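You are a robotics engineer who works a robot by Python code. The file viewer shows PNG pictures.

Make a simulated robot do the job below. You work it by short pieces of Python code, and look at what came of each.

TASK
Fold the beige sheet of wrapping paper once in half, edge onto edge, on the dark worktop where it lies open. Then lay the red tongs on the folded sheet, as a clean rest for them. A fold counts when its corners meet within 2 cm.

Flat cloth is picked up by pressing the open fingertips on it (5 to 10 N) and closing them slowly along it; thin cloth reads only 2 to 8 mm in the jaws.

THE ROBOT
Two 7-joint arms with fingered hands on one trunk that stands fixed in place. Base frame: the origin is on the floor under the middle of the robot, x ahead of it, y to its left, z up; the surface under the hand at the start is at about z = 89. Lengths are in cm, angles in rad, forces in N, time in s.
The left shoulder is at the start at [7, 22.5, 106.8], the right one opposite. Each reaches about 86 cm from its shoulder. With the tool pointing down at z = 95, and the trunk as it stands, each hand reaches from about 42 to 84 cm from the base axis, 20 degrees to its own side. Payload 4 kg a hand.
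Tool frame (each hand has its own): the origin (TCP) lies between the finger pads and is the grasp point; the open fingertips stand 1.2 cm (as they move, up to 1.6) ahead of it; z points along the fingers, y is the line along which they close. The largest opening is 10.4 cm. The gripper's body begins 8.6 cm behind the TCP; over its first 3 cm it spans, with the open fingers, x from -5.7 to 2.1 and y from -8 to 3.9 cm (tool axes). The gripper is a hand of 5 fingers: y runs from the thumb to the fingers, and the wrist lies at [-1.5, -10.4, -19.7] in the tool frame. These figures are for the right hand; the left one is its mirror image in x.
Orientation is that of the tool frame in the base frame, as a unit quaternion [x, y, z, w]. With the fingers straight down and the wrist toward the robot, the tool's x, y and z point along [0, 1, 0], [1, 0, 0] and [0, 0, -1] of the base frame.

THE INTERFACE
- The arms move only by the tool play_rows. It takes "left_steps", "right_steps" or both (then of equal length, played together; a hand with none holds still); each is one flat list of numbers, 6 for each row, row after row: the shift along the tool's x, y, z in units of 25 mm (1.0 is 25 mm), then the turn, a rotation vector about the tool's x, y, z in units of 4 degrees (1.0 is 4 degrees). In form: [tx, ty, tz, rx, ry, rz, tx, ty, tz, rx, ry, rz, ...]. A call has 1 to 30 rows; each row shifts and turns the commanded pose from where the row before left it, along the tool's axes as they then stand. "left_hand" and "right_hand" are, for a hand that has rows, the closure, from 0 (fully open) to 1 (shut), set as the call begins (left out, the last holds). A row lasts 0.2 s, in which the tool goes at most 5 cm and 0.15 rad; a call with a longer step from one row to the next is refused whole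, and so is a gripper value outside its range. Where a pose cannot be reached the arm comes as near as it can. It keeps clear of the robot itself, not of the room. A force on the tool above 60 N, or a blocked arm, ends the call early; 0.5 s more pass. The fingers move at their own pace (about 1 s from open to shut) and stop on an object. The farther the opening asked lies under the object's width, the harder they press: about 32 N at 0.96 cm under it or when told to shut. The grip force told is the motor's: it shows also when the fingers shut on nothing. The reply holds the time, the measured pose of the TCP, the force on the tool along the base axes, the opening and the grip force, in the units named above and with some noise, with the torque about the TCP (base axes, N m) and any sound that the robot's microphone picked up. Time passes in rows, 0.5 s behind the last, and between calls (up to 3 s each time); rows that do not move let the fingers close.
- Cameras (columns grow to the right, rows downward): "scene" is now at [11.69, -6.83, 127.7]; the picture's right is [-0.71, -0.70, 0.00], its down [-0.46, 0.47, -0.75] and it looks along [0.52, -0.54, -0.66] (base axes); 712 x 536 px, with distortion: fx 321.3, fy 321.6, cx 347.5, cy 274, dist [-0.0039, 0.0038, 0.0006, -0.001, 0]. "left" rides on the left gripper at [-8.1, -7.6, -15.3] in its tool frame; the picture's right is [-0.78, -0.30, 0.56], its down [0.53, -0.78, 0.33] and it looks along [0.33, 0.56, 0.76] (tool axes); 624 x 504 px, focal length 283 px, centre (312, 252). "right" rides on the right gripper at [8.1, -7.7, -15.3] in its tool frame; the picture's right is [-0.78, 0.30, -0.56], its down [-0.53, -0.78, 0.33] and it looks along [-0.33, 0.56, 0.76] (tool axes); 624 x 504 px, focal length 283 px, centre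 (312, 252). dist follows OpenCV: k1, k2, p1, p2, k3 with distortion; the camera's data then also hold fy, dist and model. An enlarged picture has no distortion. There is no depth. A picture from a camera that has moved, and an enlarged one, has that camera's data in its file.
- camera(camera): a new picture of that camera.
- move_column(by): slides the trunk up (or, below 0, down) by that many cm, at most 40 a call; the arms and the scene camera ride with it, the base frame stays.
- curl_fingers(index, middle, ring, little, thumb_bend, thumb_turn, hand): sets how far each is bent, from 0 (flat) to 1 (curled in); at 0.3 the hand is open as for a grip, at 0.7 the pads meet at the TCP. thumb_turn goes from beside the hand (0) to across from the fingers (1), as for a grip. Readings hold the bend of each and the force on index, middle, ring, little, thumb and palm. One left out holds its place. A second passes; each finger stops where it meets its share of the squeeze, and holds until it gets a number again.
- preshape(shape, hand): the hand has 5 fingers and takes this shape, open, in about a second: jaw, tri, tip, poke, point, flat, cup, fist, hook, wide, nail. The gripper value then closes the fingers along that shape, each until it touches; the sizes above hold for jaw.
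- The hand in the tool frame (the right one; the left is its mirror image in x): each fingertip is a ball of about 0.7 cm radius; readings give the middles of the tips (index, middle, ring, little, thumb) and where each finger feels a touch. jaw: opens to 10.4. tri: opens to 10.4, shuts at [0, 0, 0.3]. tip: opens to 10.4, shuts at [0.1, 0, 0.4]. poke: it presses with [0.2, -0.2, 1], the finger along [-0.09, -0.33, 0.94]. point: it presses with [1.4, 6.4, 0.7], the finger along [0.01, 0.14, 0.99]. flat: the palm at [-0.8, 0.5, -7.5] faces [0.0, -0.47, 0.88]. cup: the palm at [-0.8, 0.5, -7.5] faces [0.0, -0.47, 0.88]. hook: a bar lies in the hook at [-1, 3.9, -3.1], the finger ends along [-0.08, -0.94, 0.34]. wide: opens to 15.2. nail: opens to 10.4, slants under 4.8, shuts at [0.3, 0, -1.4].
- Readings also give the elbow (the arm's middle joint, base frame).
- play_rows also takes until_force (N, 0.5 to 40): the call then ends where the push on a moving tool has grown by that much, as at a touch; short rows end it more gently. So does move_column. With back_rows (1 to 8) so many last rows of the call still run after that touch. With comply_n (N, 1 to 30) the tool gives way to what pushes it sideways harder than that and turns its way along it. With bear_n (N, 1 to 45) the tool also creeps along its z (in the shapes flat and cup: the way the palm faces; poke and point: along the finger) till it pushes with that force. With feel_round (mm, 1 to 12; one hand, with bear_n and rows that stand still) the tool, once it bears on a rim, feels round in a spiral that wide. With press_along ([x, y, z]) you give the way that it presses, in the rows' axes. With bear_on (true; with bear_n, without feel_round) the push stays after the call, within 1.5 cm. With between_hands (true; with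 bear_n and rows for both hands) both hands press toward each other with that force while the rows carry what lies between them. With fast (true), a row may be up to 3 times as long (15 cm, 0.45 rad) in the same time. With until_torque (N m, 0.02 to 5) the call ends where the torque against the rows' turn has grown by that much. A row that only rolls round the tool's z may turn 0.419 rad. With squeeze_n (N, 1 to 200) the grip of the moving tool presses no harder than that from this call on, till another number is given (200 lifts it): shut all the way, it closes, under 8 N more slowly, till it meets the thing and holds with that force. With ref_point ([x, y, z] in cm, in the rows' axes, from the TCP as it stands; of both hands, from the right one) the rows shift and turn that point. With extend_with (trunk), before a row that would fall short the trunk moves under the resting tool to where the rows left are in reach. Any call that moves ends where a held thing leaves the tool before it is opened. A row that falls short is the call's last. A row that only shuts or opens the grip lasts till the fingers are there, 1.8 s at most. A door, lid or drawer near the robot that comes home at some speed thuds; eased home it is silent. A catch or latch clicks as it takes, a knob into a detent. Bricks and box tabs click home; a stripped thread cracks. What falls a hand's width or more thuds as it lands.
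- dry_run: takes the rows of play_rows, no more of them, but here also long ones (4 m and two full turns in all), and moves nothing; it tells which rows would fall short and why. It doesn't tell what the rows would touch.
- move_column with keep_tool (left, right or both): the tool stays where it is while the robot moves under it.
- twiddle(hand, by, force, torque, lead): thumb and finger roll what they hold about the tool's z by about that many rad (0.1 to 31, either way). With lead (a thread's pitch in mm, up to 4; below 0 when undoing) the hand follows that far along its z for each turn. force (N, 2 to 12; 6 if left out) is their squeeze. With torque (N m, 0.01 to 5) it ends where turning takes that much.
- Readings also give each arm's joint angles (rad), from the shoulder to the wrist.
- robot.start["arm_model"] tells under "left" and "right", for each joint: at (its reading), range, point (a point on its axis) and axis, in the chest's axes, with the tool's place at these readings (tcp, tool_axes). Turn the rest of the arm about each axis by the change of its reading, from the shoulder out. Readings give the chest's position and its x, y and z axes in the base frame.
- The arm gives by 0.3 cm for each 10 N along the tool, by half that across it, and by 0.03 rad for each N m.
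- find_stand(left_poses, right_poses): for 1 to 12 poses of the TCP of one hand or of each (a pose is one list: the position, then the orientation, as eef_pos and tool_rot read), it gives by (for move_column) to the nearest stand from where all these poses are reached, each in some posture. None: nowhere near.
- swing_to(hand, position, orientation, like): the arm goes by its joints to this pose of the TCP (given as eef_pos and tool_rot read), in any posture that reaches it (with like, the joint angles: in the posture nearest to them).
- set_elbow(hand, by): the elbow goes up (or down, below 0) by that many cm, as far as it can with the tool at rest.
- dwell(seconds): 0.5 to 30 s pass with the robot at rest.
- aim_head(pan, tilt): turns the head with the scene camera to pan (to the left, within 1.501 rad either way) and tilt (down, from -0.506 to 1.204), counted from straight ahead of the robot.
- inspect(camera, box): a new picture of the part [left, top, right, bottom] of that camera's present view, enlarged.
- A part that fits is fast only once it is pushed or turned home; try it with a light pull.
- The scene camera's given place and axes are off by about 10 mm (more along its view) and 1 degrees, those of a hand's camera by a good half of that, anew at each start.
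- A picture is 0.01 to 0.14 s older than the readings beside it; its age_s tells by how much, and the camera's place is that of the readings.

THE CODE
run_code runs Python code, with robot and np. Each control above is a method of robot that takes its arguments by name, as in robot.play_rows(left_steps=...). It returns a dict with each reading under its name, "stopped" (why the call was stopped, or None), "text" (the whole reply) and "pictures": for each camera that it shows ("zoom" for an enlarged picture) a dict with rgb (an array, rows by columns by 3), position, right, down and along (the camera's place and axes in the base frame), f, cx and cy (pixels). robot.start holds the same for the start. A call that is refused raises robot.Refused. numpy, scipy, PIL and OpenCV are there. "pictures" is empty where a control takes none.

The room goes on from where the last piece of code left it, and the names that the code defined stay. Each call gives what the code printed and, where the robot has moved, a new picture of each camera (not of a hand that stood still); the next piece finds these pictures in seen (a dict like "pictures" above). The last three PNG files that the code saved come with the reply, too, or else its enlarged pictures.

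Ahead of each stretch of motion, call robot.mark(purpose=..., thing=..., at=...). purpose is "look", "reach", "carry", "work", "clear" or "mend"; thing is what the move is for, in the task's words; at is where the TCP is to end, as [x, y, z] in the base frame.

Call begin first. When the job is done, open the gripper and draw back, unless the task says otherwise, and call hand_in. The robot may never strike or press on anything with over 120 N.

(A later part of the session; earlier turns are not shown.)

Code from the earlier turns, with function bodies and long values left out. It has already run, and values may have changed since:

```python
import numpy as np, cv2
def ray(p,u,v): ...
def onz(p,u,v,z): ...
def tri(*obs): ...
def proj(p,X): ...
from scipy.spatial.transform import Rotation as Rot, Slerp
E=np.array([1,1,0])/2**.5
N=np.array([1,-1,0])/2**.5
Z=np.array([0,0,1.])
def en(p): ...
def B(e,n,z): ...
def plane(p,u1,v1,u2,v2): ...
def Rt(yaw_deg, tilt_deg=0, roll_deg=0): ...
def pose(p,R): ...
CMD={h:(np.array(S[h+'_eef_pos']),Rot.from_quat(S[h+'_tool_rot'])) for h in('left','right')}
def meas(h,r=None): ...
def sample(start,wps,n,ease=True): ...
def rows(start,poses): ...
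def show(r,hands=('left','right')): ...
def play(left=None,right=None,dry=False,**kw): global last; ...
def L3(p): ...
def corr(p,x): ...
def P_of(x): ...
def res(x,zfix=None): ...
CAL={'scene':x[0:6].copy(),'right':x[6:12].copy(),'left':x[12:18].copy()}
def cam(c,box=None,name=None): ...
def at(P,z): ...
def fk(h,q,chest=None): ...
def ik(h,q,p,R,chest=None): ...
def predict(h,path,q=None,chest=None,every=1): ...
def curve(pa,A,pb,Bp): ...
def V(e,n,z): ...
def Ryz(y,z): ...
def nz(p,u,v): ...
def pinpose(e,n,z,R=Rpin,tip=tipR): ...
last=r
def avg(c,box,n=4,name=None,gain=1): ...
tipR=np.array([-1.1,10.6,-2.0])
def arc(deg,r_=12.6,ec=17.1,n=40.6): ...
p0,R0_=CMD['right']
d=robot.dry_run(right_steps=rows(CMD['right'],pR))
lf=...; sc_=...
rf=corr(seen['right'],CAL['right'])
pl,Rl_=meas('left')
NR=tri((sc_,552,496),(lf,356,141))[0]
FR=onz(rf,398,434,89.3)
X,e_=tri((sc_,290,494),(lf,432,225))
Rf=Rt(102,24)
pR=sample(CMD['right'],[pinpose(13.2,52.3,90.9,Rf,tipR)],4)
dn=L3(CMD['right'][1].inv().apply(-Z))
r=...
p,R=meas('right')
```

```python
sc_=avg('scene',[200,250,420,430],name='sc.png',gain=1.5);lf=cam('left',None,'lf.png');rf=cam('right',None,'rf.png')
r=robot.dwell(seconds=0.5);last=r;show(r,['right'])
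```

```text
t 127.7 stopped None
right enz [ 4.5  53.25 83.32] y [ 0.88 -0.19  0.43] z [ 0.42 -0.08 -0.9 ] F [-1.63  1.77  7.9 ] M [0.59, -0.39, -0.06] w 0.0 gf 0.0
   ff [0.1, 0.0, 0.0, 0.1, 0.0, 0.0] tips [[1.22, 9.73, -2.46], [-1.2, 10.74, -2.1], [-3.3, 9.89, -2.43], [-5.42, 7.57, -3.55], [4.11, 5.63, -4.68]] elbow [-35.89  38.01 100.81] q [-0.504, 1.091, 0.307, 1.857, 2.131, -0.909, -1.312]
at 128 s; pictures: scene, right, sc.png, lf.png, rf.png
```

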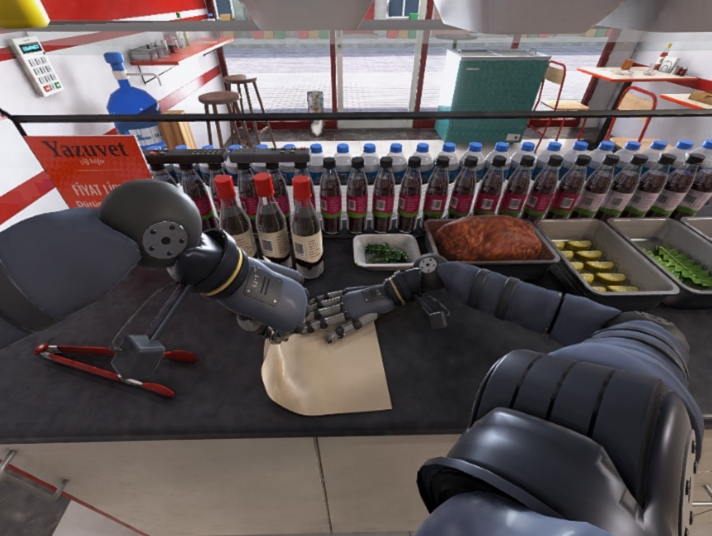

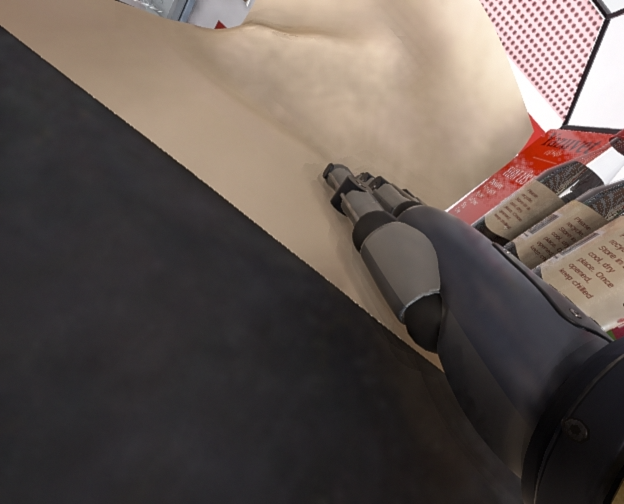

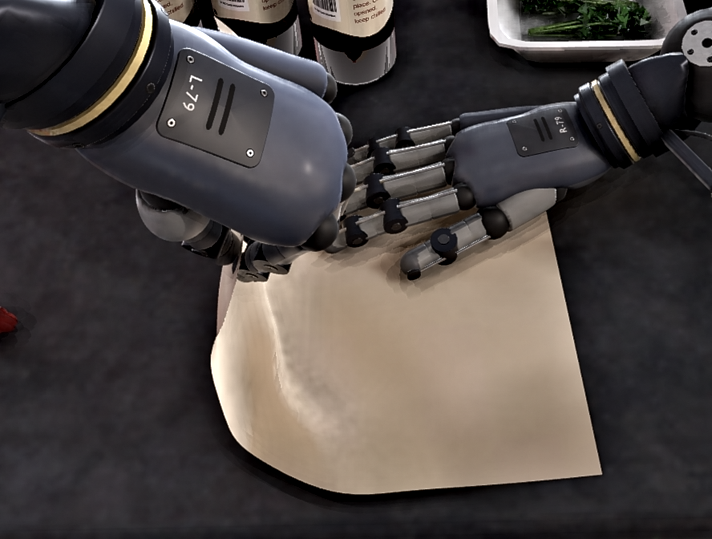

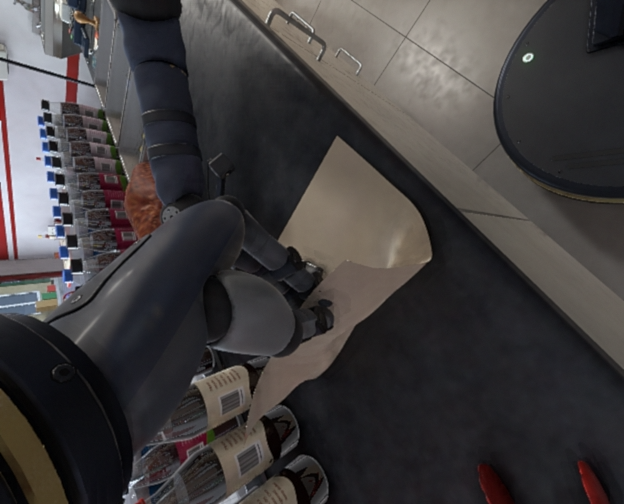

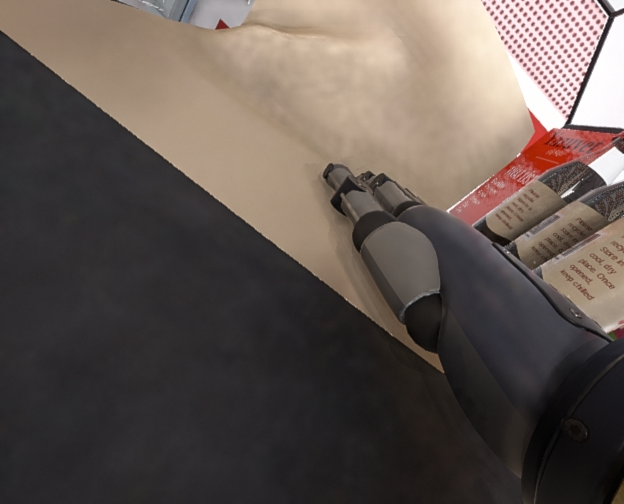

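```python
NR=tri((sc_,602,474),(lf,337,136))[0];E2=onz(sc_,546,210,89.3);E3=onz(rf,443,373,89.3);E4=onz(rf,0,31,89.3)
print(en(NR),en(E2),en(E3),en(E4))
v=(E2+E3)/2-NR;v[2]=0;v/=np.linalg.norm(v);u_=np.cross(Z,v);print(en(v),en(u_),np.degrees(np.arctan2(v@E,v@N)))
p,R=meas('right')
for t in last['right_fingertips']: X=p+R.apply(t);print(round((X-NR)@u_,2),round((X-NR)@v,2),round(X[2],2))
X,e_=tri((rf,535,128),(lf,243,442));print('FL',en(X),e_)
```

```text
[-3.11 35.99 88.99] [-1.54 53.31 89.3 ] [-1.77 56.04 89.3 ] [-3.37 39.57 89.3 ]
[0.08 1.   0.  ] [ 1.   -0.08 -0.  ] 4.441223815879344
13.77 15.52 89.68
15.14 17.78 89.8
14.52 19.98 89.76
12.24 22.42 89.8
8.78 13.26 89.92
FL [ 18.12  58.19 101.27] [0.01, 0.01]
at 128 s; pictures: none, as the robot has not moved
```

```python
CMD['right']=meas('right');p0,R0_=CMD['right']
robot.mark(purpose='mend',thing='beige sheet of wrapping paper',at=L3(p0-1.5*u_))
r=play(right=[(p0+0.5*Z,R0_),(p0+0.9*Z-0.5*u_,R0_),(p0+0.9*Z-1.5*u_,R0_)])
def sheet_frame(sc_,nr,e2):
    NR=onz(sc_,*nr,89.3);E2=onz(sc_,*e2,89.3);v=E2-NR;v/=np.linalg.norm(v);u_=np.cross(Z,v)
    print('NR',en(NR),'yaw',np.degrees(np.arctan2(v@E,v@N)))
    p,R=meas('right')
    for t in last['right_fingertips']: X=p+R.apply(t);print(round((X-NR)@u_,2),round((X-NR)@v,2),round(X[2],2))
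    return NR,u_,v
sc_=avg('scene',[200,250,420,430],name='sc.png',gain=1.5)
```

```text
t 128.8 stopped None
right enz [ 2.87 53.4  83.84] y [ 0.89 -0.19  0.41] z [ 0.4  -0.08 -0.91] F [-0.57 -0.85  2.5 ] M [0.16, -0.11, -0.03] w 9.59 gf 0.0
   ff [0.0, 0.0, 0.0, 0.0, 0.1, 0.0] tips [[1.23, 9.57, -2.38], [-1.17, 10.4, -1.66], [-3.2, 9.77, -2.46], [-5.42, 7.57, -3.55], [4.11, 5.63, -4.68]] elbow [-36.59  36.96 101.05] q [-0.576, 1.082, 0.4, 1.868, 2.128, -0.951, -1.302]
at 129 s; pictures: scene, right, sc.png
```

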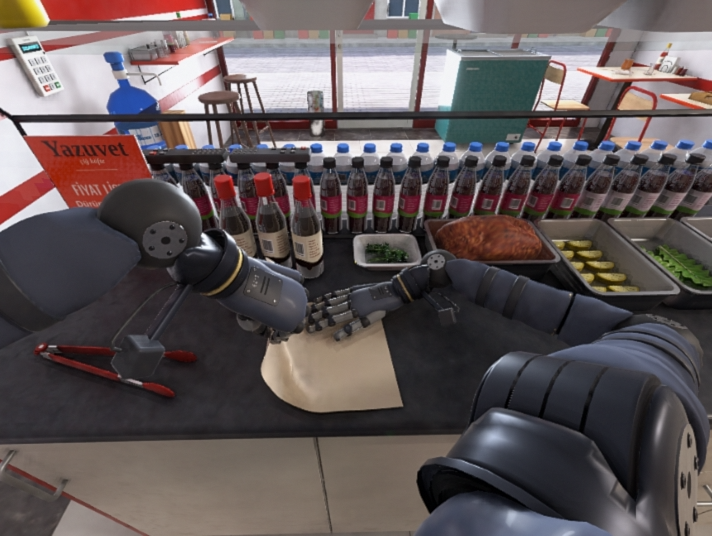

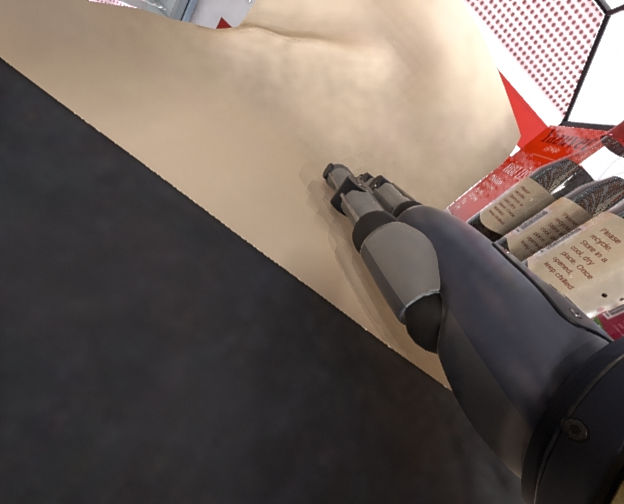

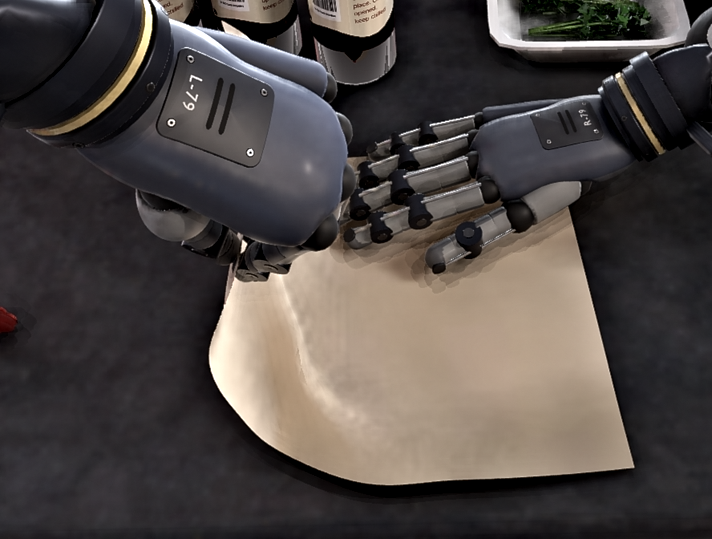

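```python
NR,u_,v=sheet_frame(sc_,(634,468),(570,210))
yw=np.degrees(np.arctan2(v@E,v@N))
CMD['right']=meas('right');p0,R0_=CMD['right']
dR=Rot.from_rotvec(np.radians(-yw)*Z)
p1=B(4,36.5,NR[2])+dR.apply(p0-NR)-0.15*Z
tl=(B(18,41.5,101.6),Rt(-92,-8,20))
pR=sample(CMD['right'],[(p1,dR*R0_)],10);pL=sample(CMD['left'],[tl],10)
predict('right',pR,every=5)
d=robot.dry_run(right_steps=rows(CMD['right'],pR),left_steps=rows(CMD['left'],pL));print(d['text'][:200])
if 'every row' in d['text']:
    robot.mark(purpose='mend',thing='beige sheet of wrapping paper',at=L3(p1))
    r=play(left=pL,right=pR)
    sc_=avg('scene',[180,250,400,430],name='sc.png',gain=1.5)
```

```text
NR [-4.72 36.17 89.3 ] yaw 5.509246439240086
13.46 15.77 89.94
14.77 18.04 89.63
14.1 20.16 90.1
11.91 22.64 90.2
8.63 13.42 90.41
0 elbow [-36.26  37.38 101.15] wrist [-13.72  58.44  97.52] q [-0.56  1.09  0.39  1.87  2.13 -0.94 -1.3 ] err 0.000
5 elbow [-34.73  39.85 101.62] wrist [-9.91 58.06 97.44] q [-0.41  1.15  0.19  1.88  2.08 -0.79 -1.19] err 0.000
9 elbow [-33.45  41.35 101.62] wrist [-7.45 57.8  97.38] q [-0.27  1.17  0.03  1.89  2.02 -0.7  -1.1 ] err 0.000
every row is in reach
left fingertips at the last pose, as now bent (base frame): [[41.6, -16.5, 101.1], [42.8, -17.8, 101.5], [43.8, -18.7, 102.6], [44.1, -19.6, 104.2], [43.0, -16.1, 101.5]]
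right f
t 131.6 stopped None
left enz [ 18.02  41.44 101.69] y [-0.99 -0.04 -0.14] z [ 0.11  0.35 -0.93] F [ 0.   -0.71  0.3 ] M [0.01, -0.01, 0.01] w 0.0 gf 3.2
   ff [0.1, 0.0, 0.1, 0.0, 0.0, 0.0] tips [[-0.6, 0.28, 0.39], [1.21, 0.33, 0.56], [2.78, -0.03, 0.04], [4.17, 0.2, -1.14], [0.08, -1.03, 0.34]] elbow [ 44.43  12.09 116.94] q [1.635, 0.072, -1.415, 1.562, 1.869, -1.176, -1.063]
right enz [ 9.98 54.38 83.6 ] y [ 0.91 -0.11  0.4 ] z [ 0.4  -0.05 -0.91] F [ 0.57 -0.57 -0.7 ] M [0.01, 0.0, -0.01] w 0.0 gf 0.1
   ff [0.0, 0.0, 0.0, 0.0, 0.0, 0.0] tips [[1.15, 9.6, -2.54], [-1.14, 10.64, -1.98], [-3.2, 9.77, -2.46], [-5.42, 7.57, -3.55], [4.11, 5.63, -4.68]] elbow [-33.2   41.53 101.73] q [-0.255, 1.176, 0.019, 1.885, 2.019, -0.709, -1.089]
at 132 s; pictures: scene, right, left, sc.png
```

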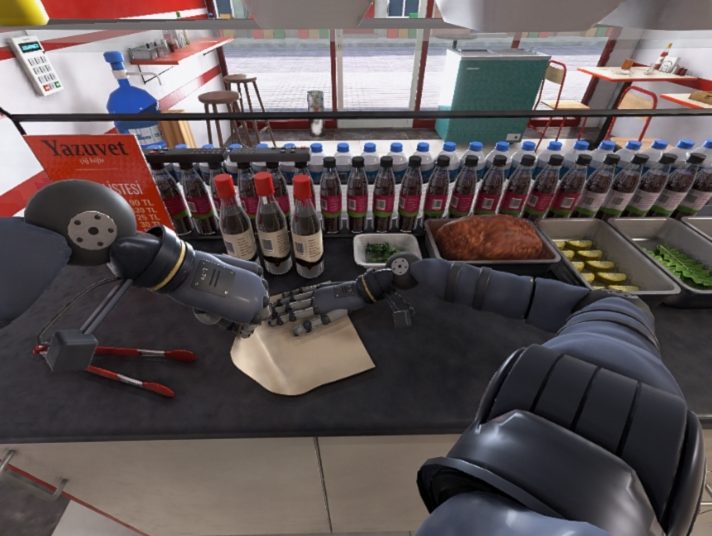

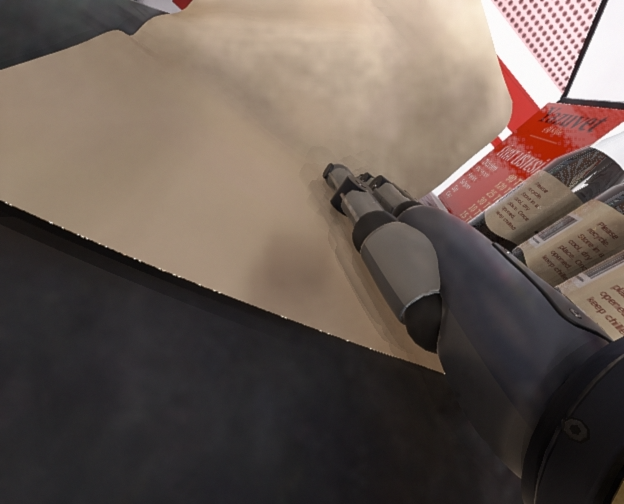

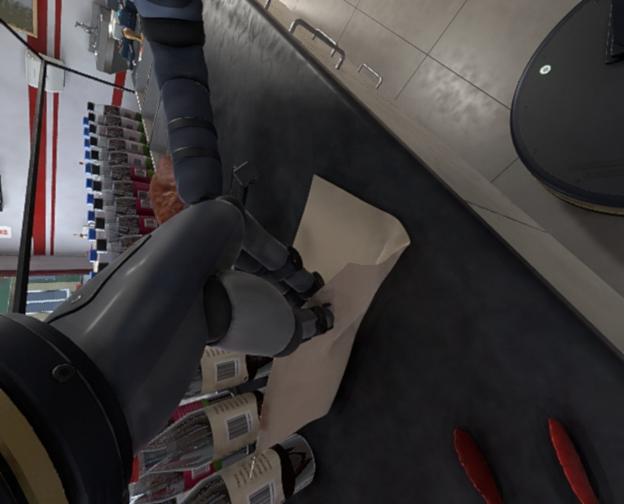

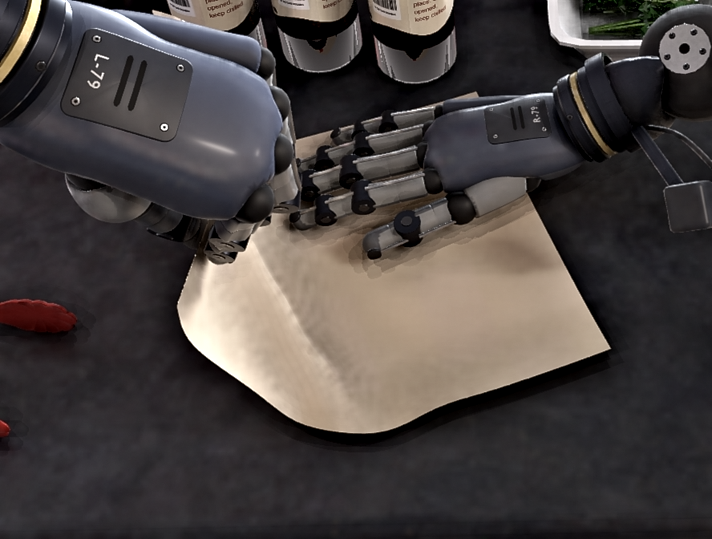

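```python
lf=corr(seen['left'],CAL['left']);rf=corr(seen['right'],CAL['right'])
NR,e1=tri((sc_,610,350),(lf,314,174));FR,e2=tri((sc_,477,92),(rf,444,374));print(en(NR),e1,en(FR),e2,en(onz(sc_,477,92,89.3)))
X,e_=tri((rf,512,108),(lf,247,478));print('FL',en(X),e_)
v=FR-NR;v[2]=0;v/=np.linalg.norm(v);u_=np.cross(Z,v);yw=np.degrees(np.arctan2(v@E,v@N));print(yw)
for a_ in(45,55,65):
    print(en(at(NR,89.3)+15*u_+5*v+13*(np.cos(np.radians(a_))*u_+np.sin(np.radians(a_))*Z)))
p,R=meas('right')
for t in last['right_fingertips']: X=p+R.apply(t);print(round((X-NR)@u_,2),round((X-NR)@v,2),round(X[2],2))
```

```text
[-0.85 42.46 90.25] [0.05, 0.05] [ 7.72 63.43 88.  ] [1.84, 1.84] [ 7.07 64.57 89.3 ]
FL [ 24.91  58.61 101.51] [0.24, 0.24]
22.234864482328604
[23.43 37.94 98.49]
[21.83 38.59 99.95]
[ 20.01  39.34 101.08]
13.3 16.08 89.8
13.83 18.6 89.71
12.32 20.32 89.8
9.37 21.81 89.91
9.75 12.03 90.15
at 132 s; pictures: none, as the robot has not moved
```

```python
CMD['right']=meas('right');dn=L3(CMD['right'][1].inv().apply(-Z))
robot.mark(purpose='work',thing='beige sheet of wrapping paper',at=L3(CMD['right'][0]))
r=play(right=[CMD['right']]*5,bear_n=12,bear_on=True,press_along=dn)
w=(B(20,42.5,100.3),Rt(-88,5,22))
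r=play(left=sample(CMD['left'],[w],5),left_hand=0.78,squeeze_n=12);show(r,['right'])
sc_=avg('scene',[180,250,400,430],name='sc.png',gain=1.5);rf=cam('right',None,'rf.png')
```

```text
t 133.2 stopped None
right enz [10.   54.31 83.15] y [ 0.9  -0.11  0.43] z [ 0.42 -0.05 -0.9 ] F [ 1.27  0.57 11.4 ] M [0.52, -0.43, -0.03] w 0.0 gf 0.0
   ff [0.3, 0.2, 0.1, 0.1, 0.0, 0.1] tips [[1.25, 9.75, -2.63], [-1.1, 10.71, -2.14], [-3.21, 9.77, -2.52], [-5.42, 7.57, -3.55], [3.87, 5.65, -4.73]] elbow [-33.19  40.73 100.32] q [-0.25, 1.136, 0.021, 1.866, 2.03, -0.717, -1.134]
t 135.8 stopped None
left enz [ 19.94  42.67 100.37] y [-1.    0.03  0.08] z [-0.07  0.38 -0.92] F [ 0.57 -0.85 -1.3 ] M [-0.03, -0.04, 0.0] w 2.31 gf 0.0
   ff [0.0, 0.0, 0.0, 0.0, 0.0, 0.0] tips [[-0.58, 1.94, 0.42], [1.05, 1.9, 0.38], [2.75, 1.91, 0.06], [4.27, 2.1, -1.22], [-0.03, -1.93, 0.31]] elbow [ 46.99   9.43 112.39] q [1.511, 0.173, -1.365, 1.546, 1.943, -1.07, -1.154]
t 135.8 stopped None
right enz [10.06 54.3  83.3 ] y [ 0.89 -0.11  0.44] z [ 0.43 -0.04 -0.9 ] F [-0.14 -0.85 10.3 ] M [0.67, -0.62, 0.05] w 0.0 gf 0.1
   ff [0.3, 0.2, 0.1, 0.0, 0.0, 0.0] tips [[1.17, 9.59, -2.47], [-1.07, 10.53, -1.92], [-3.27, 9.67, -2.27], [-5.42, 7.57, -3.55], [4.14, 5.83, -4.7]] elbow [-33.06  40.92 100.34] q [-0.262, 1.138, 0.042, 1.874, 2.039, -0.721, -1.134]
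at 136 s; pictures: scene, right, left, sc.png, rf.png
```

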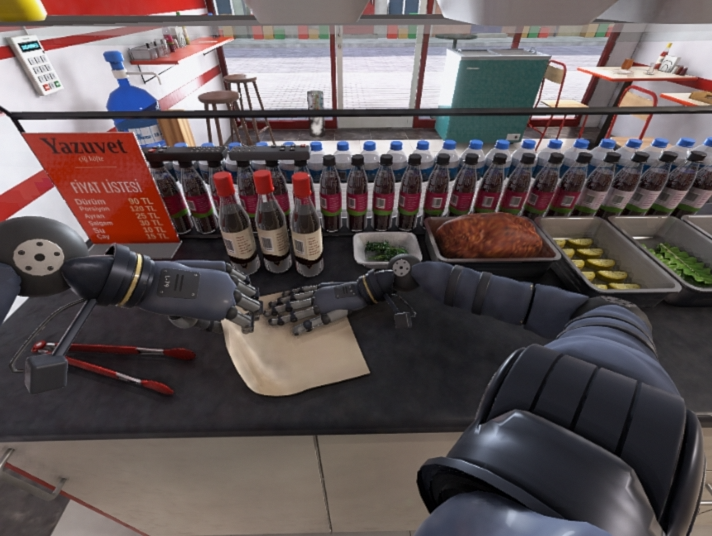

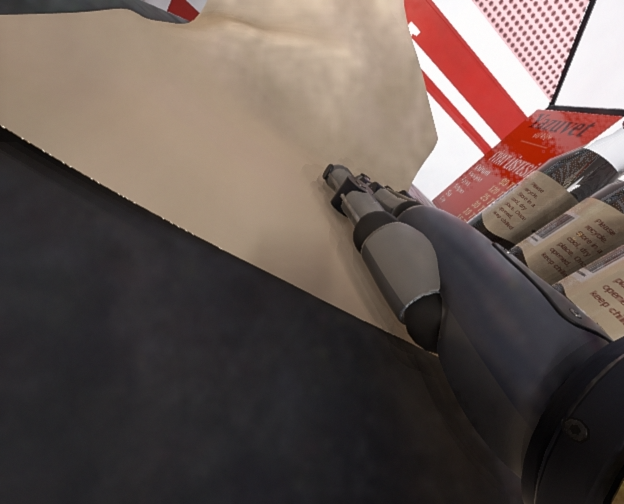

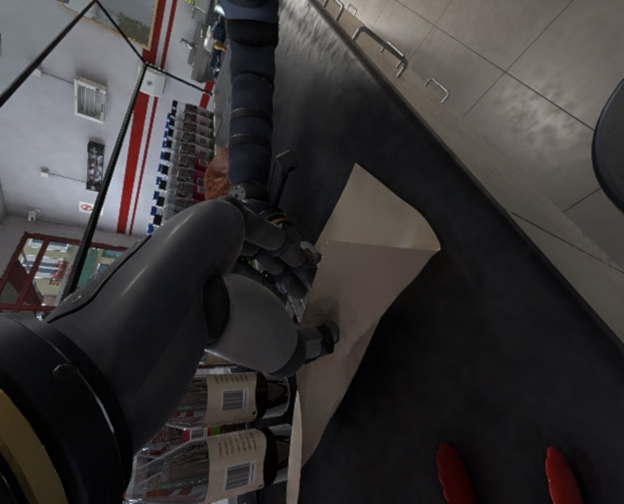

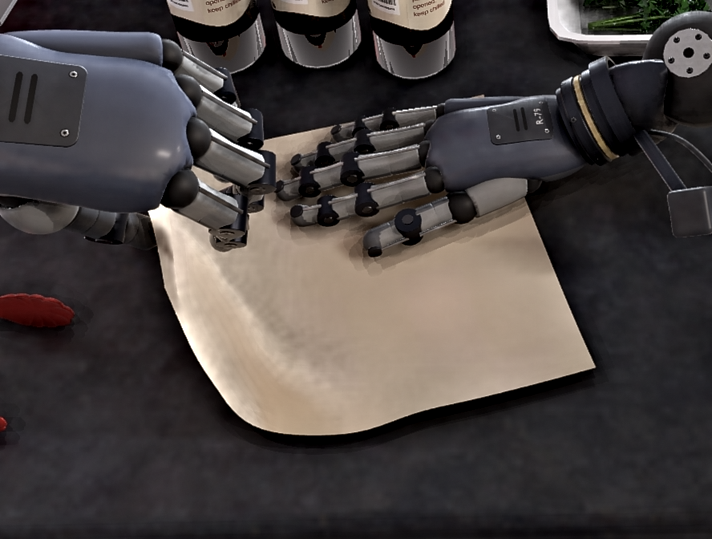

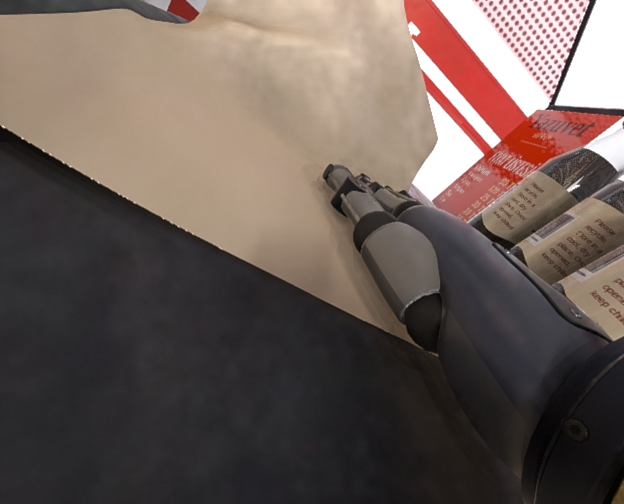

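```python
sc_=avg('scene',[160,230,420,440],name='a.png')
lc=cam('left',name='b.png'); rc=cam('right',name='c.png')
show(last)
print(sc_['rgb'].shape)
```

```text
t 135.8 stopped None
left enz [ 19.94  42.67 100.37] y [-1.    0.03  0.08] z [-0.07  0.38 -0.92] F [ 0.57 -0.85 -1.3 ] M [-0.03, -0.04, 0.0] w 2.31 gf 0.0
   ff [0.0, 0.0, 0.0, 0.0, 0.0, 0.0] tips [[-0.58, 1.94, 0.42], [1.05, 1.9, 0.38], [2.75, 1.91, 0.06], [4.27, 2.1, -1.22], [-0.03, -1.93, 0.31]] elbow [ 46.99   9.43 112.39] q [1.511, 0.173, -1.365, 1.546, 1.943, -1.07, -1.154]
right enz [10.06 54.3  83.3 ] y [ 0.89 -0.11  0.44] z [ 0.43 -0.04 -0.9 ] F [-0.14 -0.85 10.3 ] M [0.67, -0.62, 0.05] w 0.0 gf 0.1
   ff [0.3, 0.2, 0.1, 0.0, 0.0, 0.0] tips [[1.17, 9.59, -2.47], [-1.07, 10.53, -1.92], [-3.27, 9.67, -2.27], [-5.42, 7.57, -3.55], [4.14, 5.83, -4.7]] elbow [-33.06  40.92 100.34] q [-0.262, 1.138, 0.042, 1.874, 2.039, -0.721, -1.134]
(539, 712, 3)
at 136 s; pictures: a.png, b.png, c.png
```

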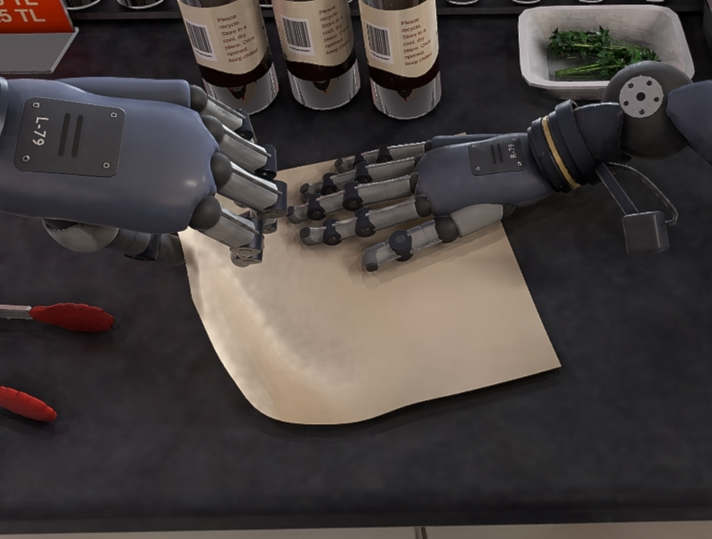

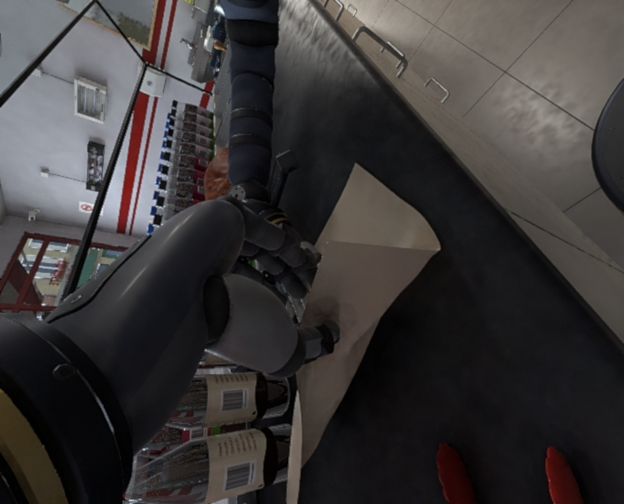

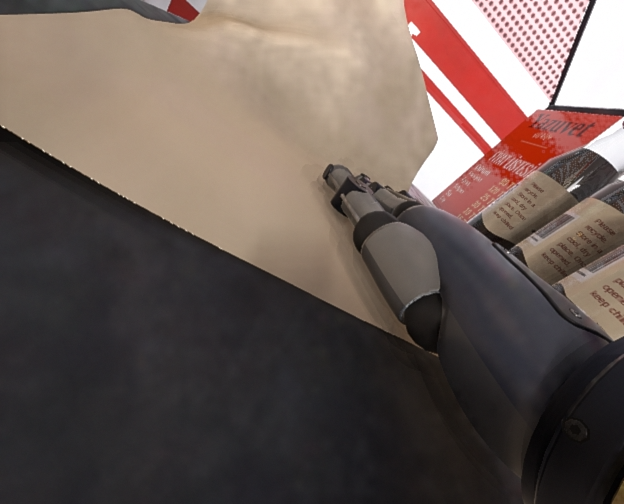

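```python
NR,u_,v_=sheet_frame(sc_,(560,367),(500,222))
X,e=tri((sc_,560,367),(lc,355,163));print('NR',en(X),e)
X,e=tri((sc_,190,295),(lc,329,241));print('NL?',en(X),e)
for px in [(345,421),(400,409),(480,388)]:
    X=onz(sc_,*px,89.3);print(en(X),(X-NR)@u_,(X-NR)@v_)
X,e=tri((sc_,275,420),(lc,441,247));print('bend',en(X),e,(X-NR)@u_,(X-NR)@v_)
l2=avg('left',[260,130,480,504],name='b.png',gain=2)
r2=avg('right',[180,0,500,260],name='c.png',gain=2)
s2=avg('scene',[200,270,380,410],name='a.png',gain=2.5)
```

```text
NR [ 0.01 41.53 89.3 ] yaw 16.748277724933644
13.59 15.24 89.7
14.27 17.63 89.63
12.97 19.64 89.59
10.19 21.32 89.85
9.82 11.55 90.03
NR [ 0.06 41.21 90.04] [0.11, 0.11]
NL? [ 19.07  37.57 102.74] [0.05, 0.05]
[13.29 38.1  89.3 ] 13.703701077378092 0.548128417164657
[10.01 38.82 89.3 ] 10.356503757356395 0.2954995834997028
[ 5.11 40.15 89.3 ] 5.28293511597719 0.15073669290354938
bend [17.01 37.27 91.18] [0.04, 0.04] 17.501176022631114 0.8184488948008334
at 136 s; pictures: b.png, c.png, a.png
```

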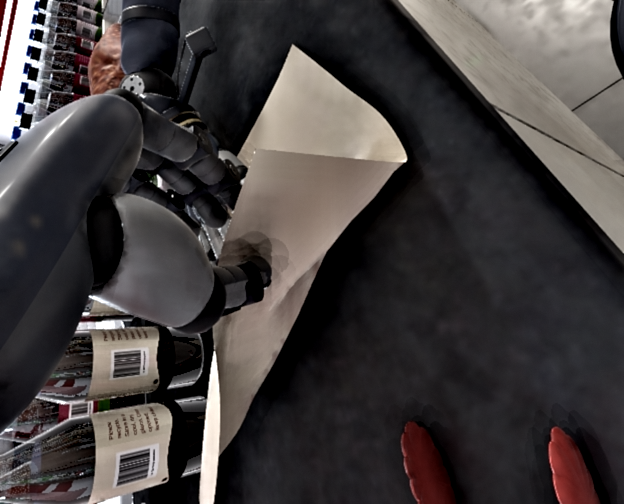

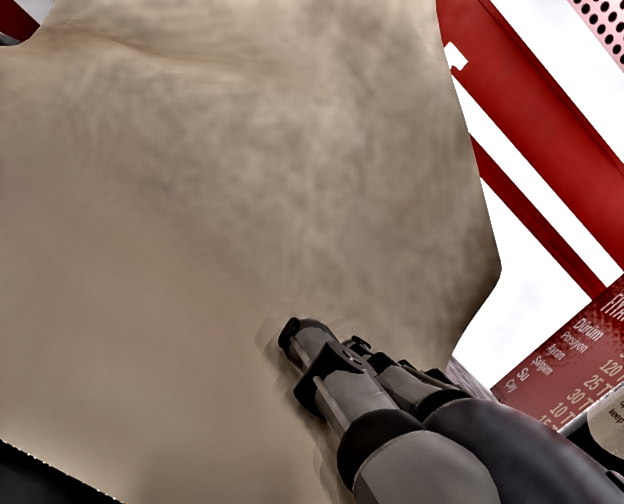

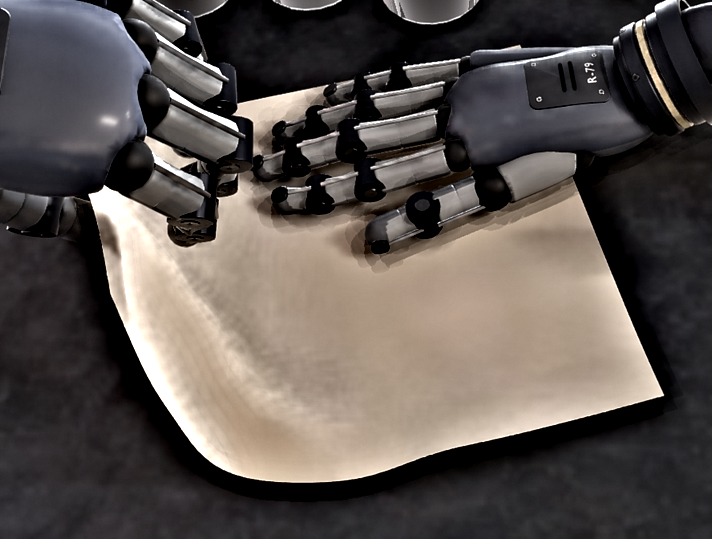

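```python
CMD['right']=meas('right');CMD['left']=meas('left')
p0,R0=CMD['right']
tip=p0+R0.apply(last['right_fingertips'][1])
def yawabout(p,R,c,deg,shift=np.zeros(3)):
    Q=Rot.from_rotvec(np.radians(deg)*Z)
    return (c+Q.apply(p-c)+shift,Q*R)
pathR=[yawabout(p0,R0,tip,-17*s,s*B(0.5,0,0)) for s in [0.08,0.22,0.4,0.6,0.78,0.92,1.0]]
print(en(tip),en(pathR[-1][0]))
predict('right',pathR,every=3)
play(right=pathR,dry=True)
# left arm checks for the later poses
for R_,e_,n_,z_ in [(Rt(-90,5,30),24,55.5,98.5),(Rt(-90,35,30),11,56,98.5),(Rt(-90,55,30),7,56,92)]:
    path=sample(CMD['left'],[(B(e_,n_,z_),R_)],12)
    predict('left',path,every=20); play(left=path,dry=True)
```

```text
[18.76 54.3  89.63] [10.94 51.76 83.3 ]
0 elbow [-33.73  40.66 100.47] wrist [-7.7  57.13 96.5 ] q [-0.3   1.15  0.06  1.9   2.02 -0.68 -1.1 ] err 0.000
3 elbow [-35.21  40.77 103.58] wrist [-7.56 53.02 96.5 ] q [-0.47  1.24  0.09  2.04  1.87 -0.38 -0.86] err 0.000
6 elbow [-32.48  45.88 113.83] wrist [-7.02 49.88 96.5 ] q [-0.7   1.62  0.04  2.14  1.97  0.13 -0.73] err 0.000
every row is in reach
right fingertips at the last pose, as now bent (base frame): [[50.0, -23.5, 88.7], [52.2, -24.8, 88.7], [52.7, -27.2, 88.7], [51.9, -30.4, 89.0], [44.6, -23.7, 89.1]]
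0 elbow [ 46.4    9.83 112.27] wrist [ 31.91  36.67 118.14] q [ 1.51  0.16 -1.36  1.52  1.94 -1.07 -1.17] err 0.000
11 elbow [ 39.17  16.31 111.19] wrist [ 35.96  46.92 115.35] q [ 1.47 -0.14 -1.29  0.85  1.99 -1.16 -1.66] err 0.000
every row is in reach
left fingertips at the last pose, as now bent (base frame): [[54.6, -23.3, 98.0], [55.7, -24.3, 98.8], [56.7, -25.1, 99.9], [57.1, -25.6, 101.8], [57.6, -20.9, 98.0]]
0 elbow [ 46.32   9.9  111.95] wrist [ 31.74  36.67 117.88] q [ 1.5   0.16 -1.36  1.52  1.95 -1.06 -1.17] err 0.000
11 elbow [ 34.95  17.   103.58] wrist [ 29.78  47.42 107.11] q [ 1.21 -0.25 -1.14  0.89  2.16 -0.99 -1.67] err 0.000
every row is in reach
left fingertips at the last pose, as now bent (base frame): [[45.7, -32.8, 99.1], [47.1, -33.5, 99.8], [48.5, -34.0, 100.7], [49.6, -33.8, 102.3], [48.4, -30.8, 97.2]]
0 elbow [ 46.34   9.84 111.56] wrist [ 31.82  36.66 117.43] q [ 1.49  0.16 -1.36  1.52  1.95 -1.05 -1.17] err 0.000
11 elbow [28.72 16.64 97.64] wrist [27.6  47.42 93.67] q [ 0.96 -0.39 -1.    0.61  2.33 -1.1  -2.  ] err 0.000
left hand would fall short: row 12 (row 12: the arm would meet the robot's body; short by 0.6 cm and 0.035 rad; another posture of the arm reaches the last pose; with extend_with the robot looks for a place from which the rows are in reach)
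left fingertips at the last pose, as now bent (base frame): [[43.1, -35.5, 93.2], [44.7, -36.0, 93.7], [46.2, -36.3, 94.3], [47.7, -35.7, 95.6], [45.2, -34.0, 90.3]]
at 136 s; pictures: scene
```

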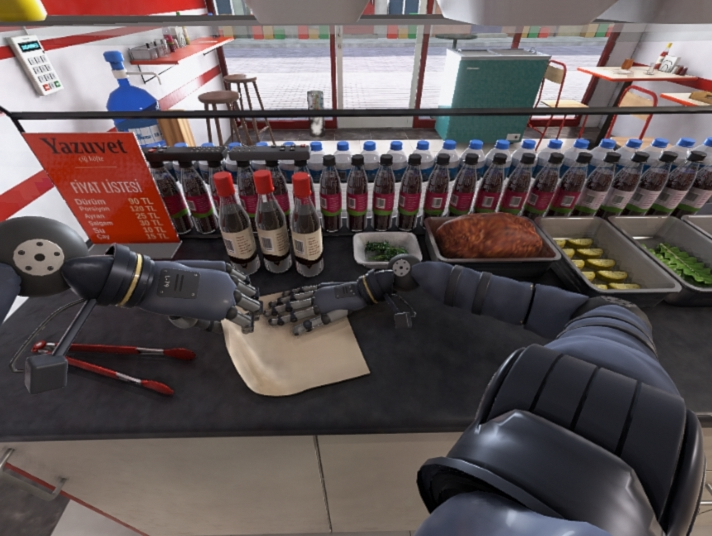

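```python
def sf(X): return np.array([(X-NR)@u_,(X-NR)@v_,X[2]-89.3]).round(2)
X,e=tri((lc,302,467),(rc,437,140));print('kink',en(X),sf(X),e)
K=X
X,e=tri((lc,298,503),(rc,406,20));print('far edge up',en(X),sf(X),e)
# candidates for FL: on the right camera's far-edge ray plane
for px in [(297,392),(293,440),(287,503)]:
    o,d=ray(lc,*px)
    print(px,[sf(o+d*(z-o[2])/d[2]) for z in (99,100,101,102,103)])
print('cam',sf(lc['position']),sf(rc['position']),sf(sc_['position']))
for px in [(420,70),(404,0),(413,184)]:
    o,d=ray(rc,*px)
    t=(23.5-(o-NR)@v_)/(d@v_);print(px,sf(o+d*t))
p,R=meas('left')
for t in last['left_fingertips']: print(sf(p+R.apply(t)))
```

```text
kink [28.08 56.79 95.82] [22.48 22.7   6.52] [0.45, 0.45]
far edge up [ 29.69  47.31 101.22] [26.76 14.09 11.92] [0.17, 0.17]
(297, 392) [array([20.32, 14.34,  9.7 ]), array([21.14, 12.87, 10.7 ]), array([21.96, 11.41, 11.7 ]), array([22.79,  9.94, 12.7 ]), array([23.61,  8.48, 13.7 ])]
(293, 440) [array([22.56, 16.8 ,  9.7 ]), array([23.2 , 15.13, 10.7 ]), array([23.84, 13.47, 11.7 ]), array([24.49, 11.8 , 12.7 ]), array([25.13, 10.14, 13.7 ])]
(287, 503) [array([25.28, 19.93,  9.7 ]), array([25.7 , 18.01, 10.7 ]), array([26.12, 16.09, 11.7 ]), array([26.54, 14.17, 12.7 ]), array([26.97, 12.26, 13.7 ])]
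cam [30.5  -3.79 22.06] [-5.63  4.51  4.27] [ 11.84 -26.49  47.02]
(420, 70) [38.98 23.5  12.51]
(404, 0) [68.89 23.5  23.22]
(413, 184) [20.42 23.5   2.46]
[16.94  5.96 10.63]
[16.64  7.42 11.27]
[16.33  8.84 12.21]
[16.05  9.72 13.98]
[20.57  7.41 10.61]
at 136 s; pictures: none, as the robot has not moved
```

```python
o,d1=ray(rc,437,140);_,d2=ray(rc,404,0)
nrm=np.cross(d1,d2)
for px in [(297,392),(293,440),(287,503)]:
    ol,d=ray(lc,*px);t=((o-ol)@nrm)/(d@nrm);print(px,sf(ol+d*t))
for t in [30,34,36,38,40,42]: print(t,sf(o+d1*t),proj(lc,o+d1*t).round(),proj(sc_,o+d1*t).round())
_=avg('left',[230,300,400,504],name='b.png',gain=2)
_=avg('scene',[190,260,300,360],name='a.png',gain=1.5)
```

```text
(297, 392) [19.57 15.68  8.79]
(293, 440) [20.83 21.27  7.01]
(287, 503) [22.49 32.58  3.1 ]
30 [19.36 20.94  6.62] [293. 421.] [207. 142.]
34 [22.7  23.13  6.94] [292. 473.] [157. 129.]
36 [24.36 24.22  7.09] [291. 502.] [132. 122.]
38 [26.03 25.32  7.25] [290. 533.] [108. 116.]
40 [27.69 26.41  7.41] [289. 567.] [ 84. 110.]
42 [29.36 27.51  7.56] [288. 603.] [ 60. 103.]
at 136 s; pictures: b.png, a.png
```

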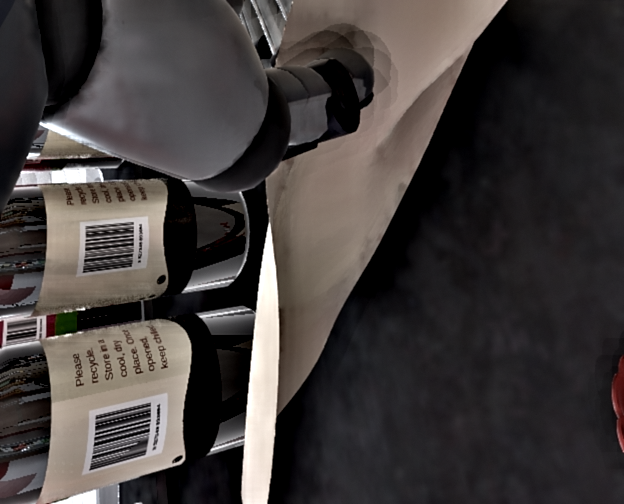

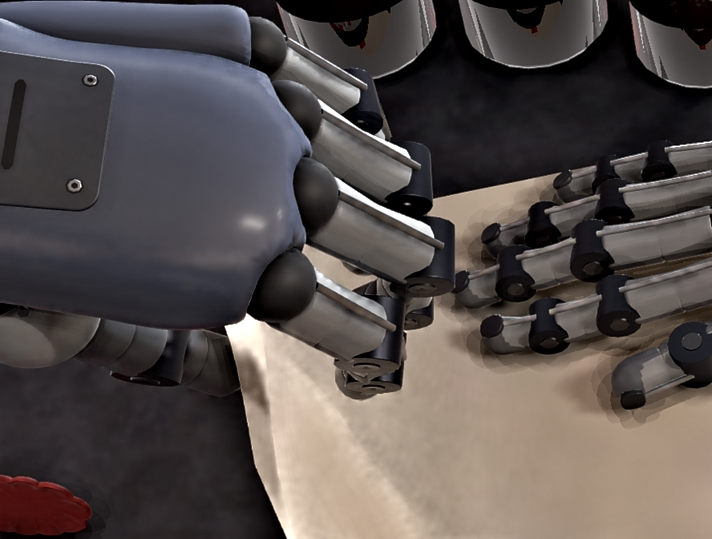

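```python
sh=B(1.5,-0.2,0)
ts=np.arange(1,12)/11; ts=0.35*ts+0.65*(3*ts**2-2*ts**3)
pathR=[yawabout(p0,R0,tip,-16*s,s*sh) for s in ts]
def S(u,v,z): return NR+u*u_+v*v_+z*Z
pL0,RL0=CMD['left']; s0=sf(pL0)
pathL=[]
Rend=Rt(-90,2,30)
for s in ts:
    q=s0+(np.array([18.5,17.5,10.0])-s0)*np.array([s,s,min(1,1.6*s)])
    P=yawabout(S(*q),RL0,tip,-16*s,s*sh)[0]
    pathL.append((P,RL0*Rot.from_rotvec(s*(RL0.inv()*Rend).as_rotvec())))
print(en(pathL[-1][0]))
predict('left',pathL,every=20);predict('right',pathR,every=20)
play(left=pathL,right=pathR,dry=True)
```

```text
[24.48 53.91 99.3 ]
0 elbow [ 46.47   9.74 112.29] wrist [ 32.05  36.61 118.16] q [ 1.51  0.16 -1.36  1.52  1.95 -1.07 -1.18] err 0.000
10 elbow [ 40.91  15.13 111.89] wrist [ 35.55  45.33 116.75] q [ 1.49 -0.07 -1.32  0.98  1.96 -1.14 -1.58] err 0.000
0 elbow [-33.57  40.74 100.33] wrist [-7.64 57.4  96.5 ] q [-0.28  1.14  0.05  1.89  2.03 -0.69 -1.12] err 0.000
10 elbow [-34.52  42.85 106.68] wrist [-6.09 50.14 96.5 ] q [-0.42  1.36 -0.08  2.13  1.24 -0.17 -0.14] err 0.000
every row is in reach
left fingertips at the last pose, as now bent (base frame): [[53.8, -21.8, 98.7], [54.9, -22.8, 99.6], [55.8, -23.7, 100.7], [56.2, -24.3, 102.5], [56.8, -19.4, 99.0]]
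right fingertips at the last pose, as now bent (base frame): [[50.6, -22.7, 88.7], [52.8, -24.0, 88.6], [53.3, -26.3, 88.7], [52.6, -29.6, 88.9], [45.2, -23.0, 89.1]]
at 136 s; pictures: scene
```

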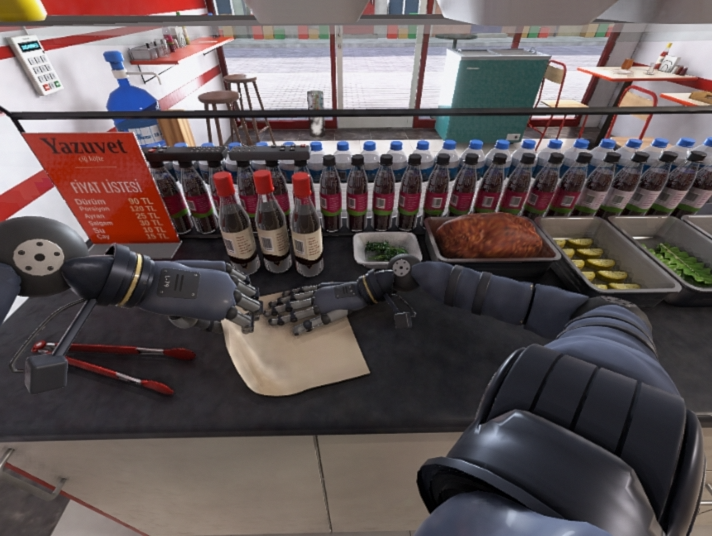

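```python
robot.mark(purpose='work',thing='beige sheet of wrapping paper',at=[float(x) for x in pathL[-1][0]])
r=play(left=pathL,right=pathR)
sc_=avg('scene',[160,230,420,440],name='a.png')
lc=cam('left',name='b.png'); rc=cam('right',name='c.png')
```

```text
t 138.7 stopped None
left enz [24.58 53.87 99.33] y [-1.    0.    0.04] z [-0.03  0.5  -0.87] F [-0.   -0.14 -0.9 ] M [-0.03, 0.01, 0.0] w 2.31 gf 0.0
   ff [0.0, 0.0, 0.0, 0.0, 0.1, 0.0] tips [[-0.58, 1.94, 0.42], [1.05, 1.9, 0.38], [2.75, 1.91, 0.06], [4.27, 2.1, -1.22], [-0.03, -1.93, 0.31]] elbow [ 40.99  14.91 112.66] q [1.522, -0.065, -1.367, 0.983, 2.016, -1.122, -1.592]
right enz [11.96 51.77 83.08] y [0.89 0.14 0.44] z [ 0.43  0.09 -0.9 ] F [-2.12  0.71 11.  ] M [0.57, -0.81, -0.15] w 0.0 gf 0.0
   ff [0.0, 0.5, 0.1, 0.0, 0.1, 0.0] tips [[1.22, 9.7, -2.5], [-1.07, 10.53, -1.92], [-3.34, 9.71, -2.37], [-5.42, 7.57, -3.55], [4.02, 5.66, -4.61]] elbow [-34.87  42.2  105.13] q [-0.417, 1.312, -0.056, 2.131, 1.241, -0.204, -0.171]
at 140 s; pictures: scene, right, left, a.png, b.png, c.png
```

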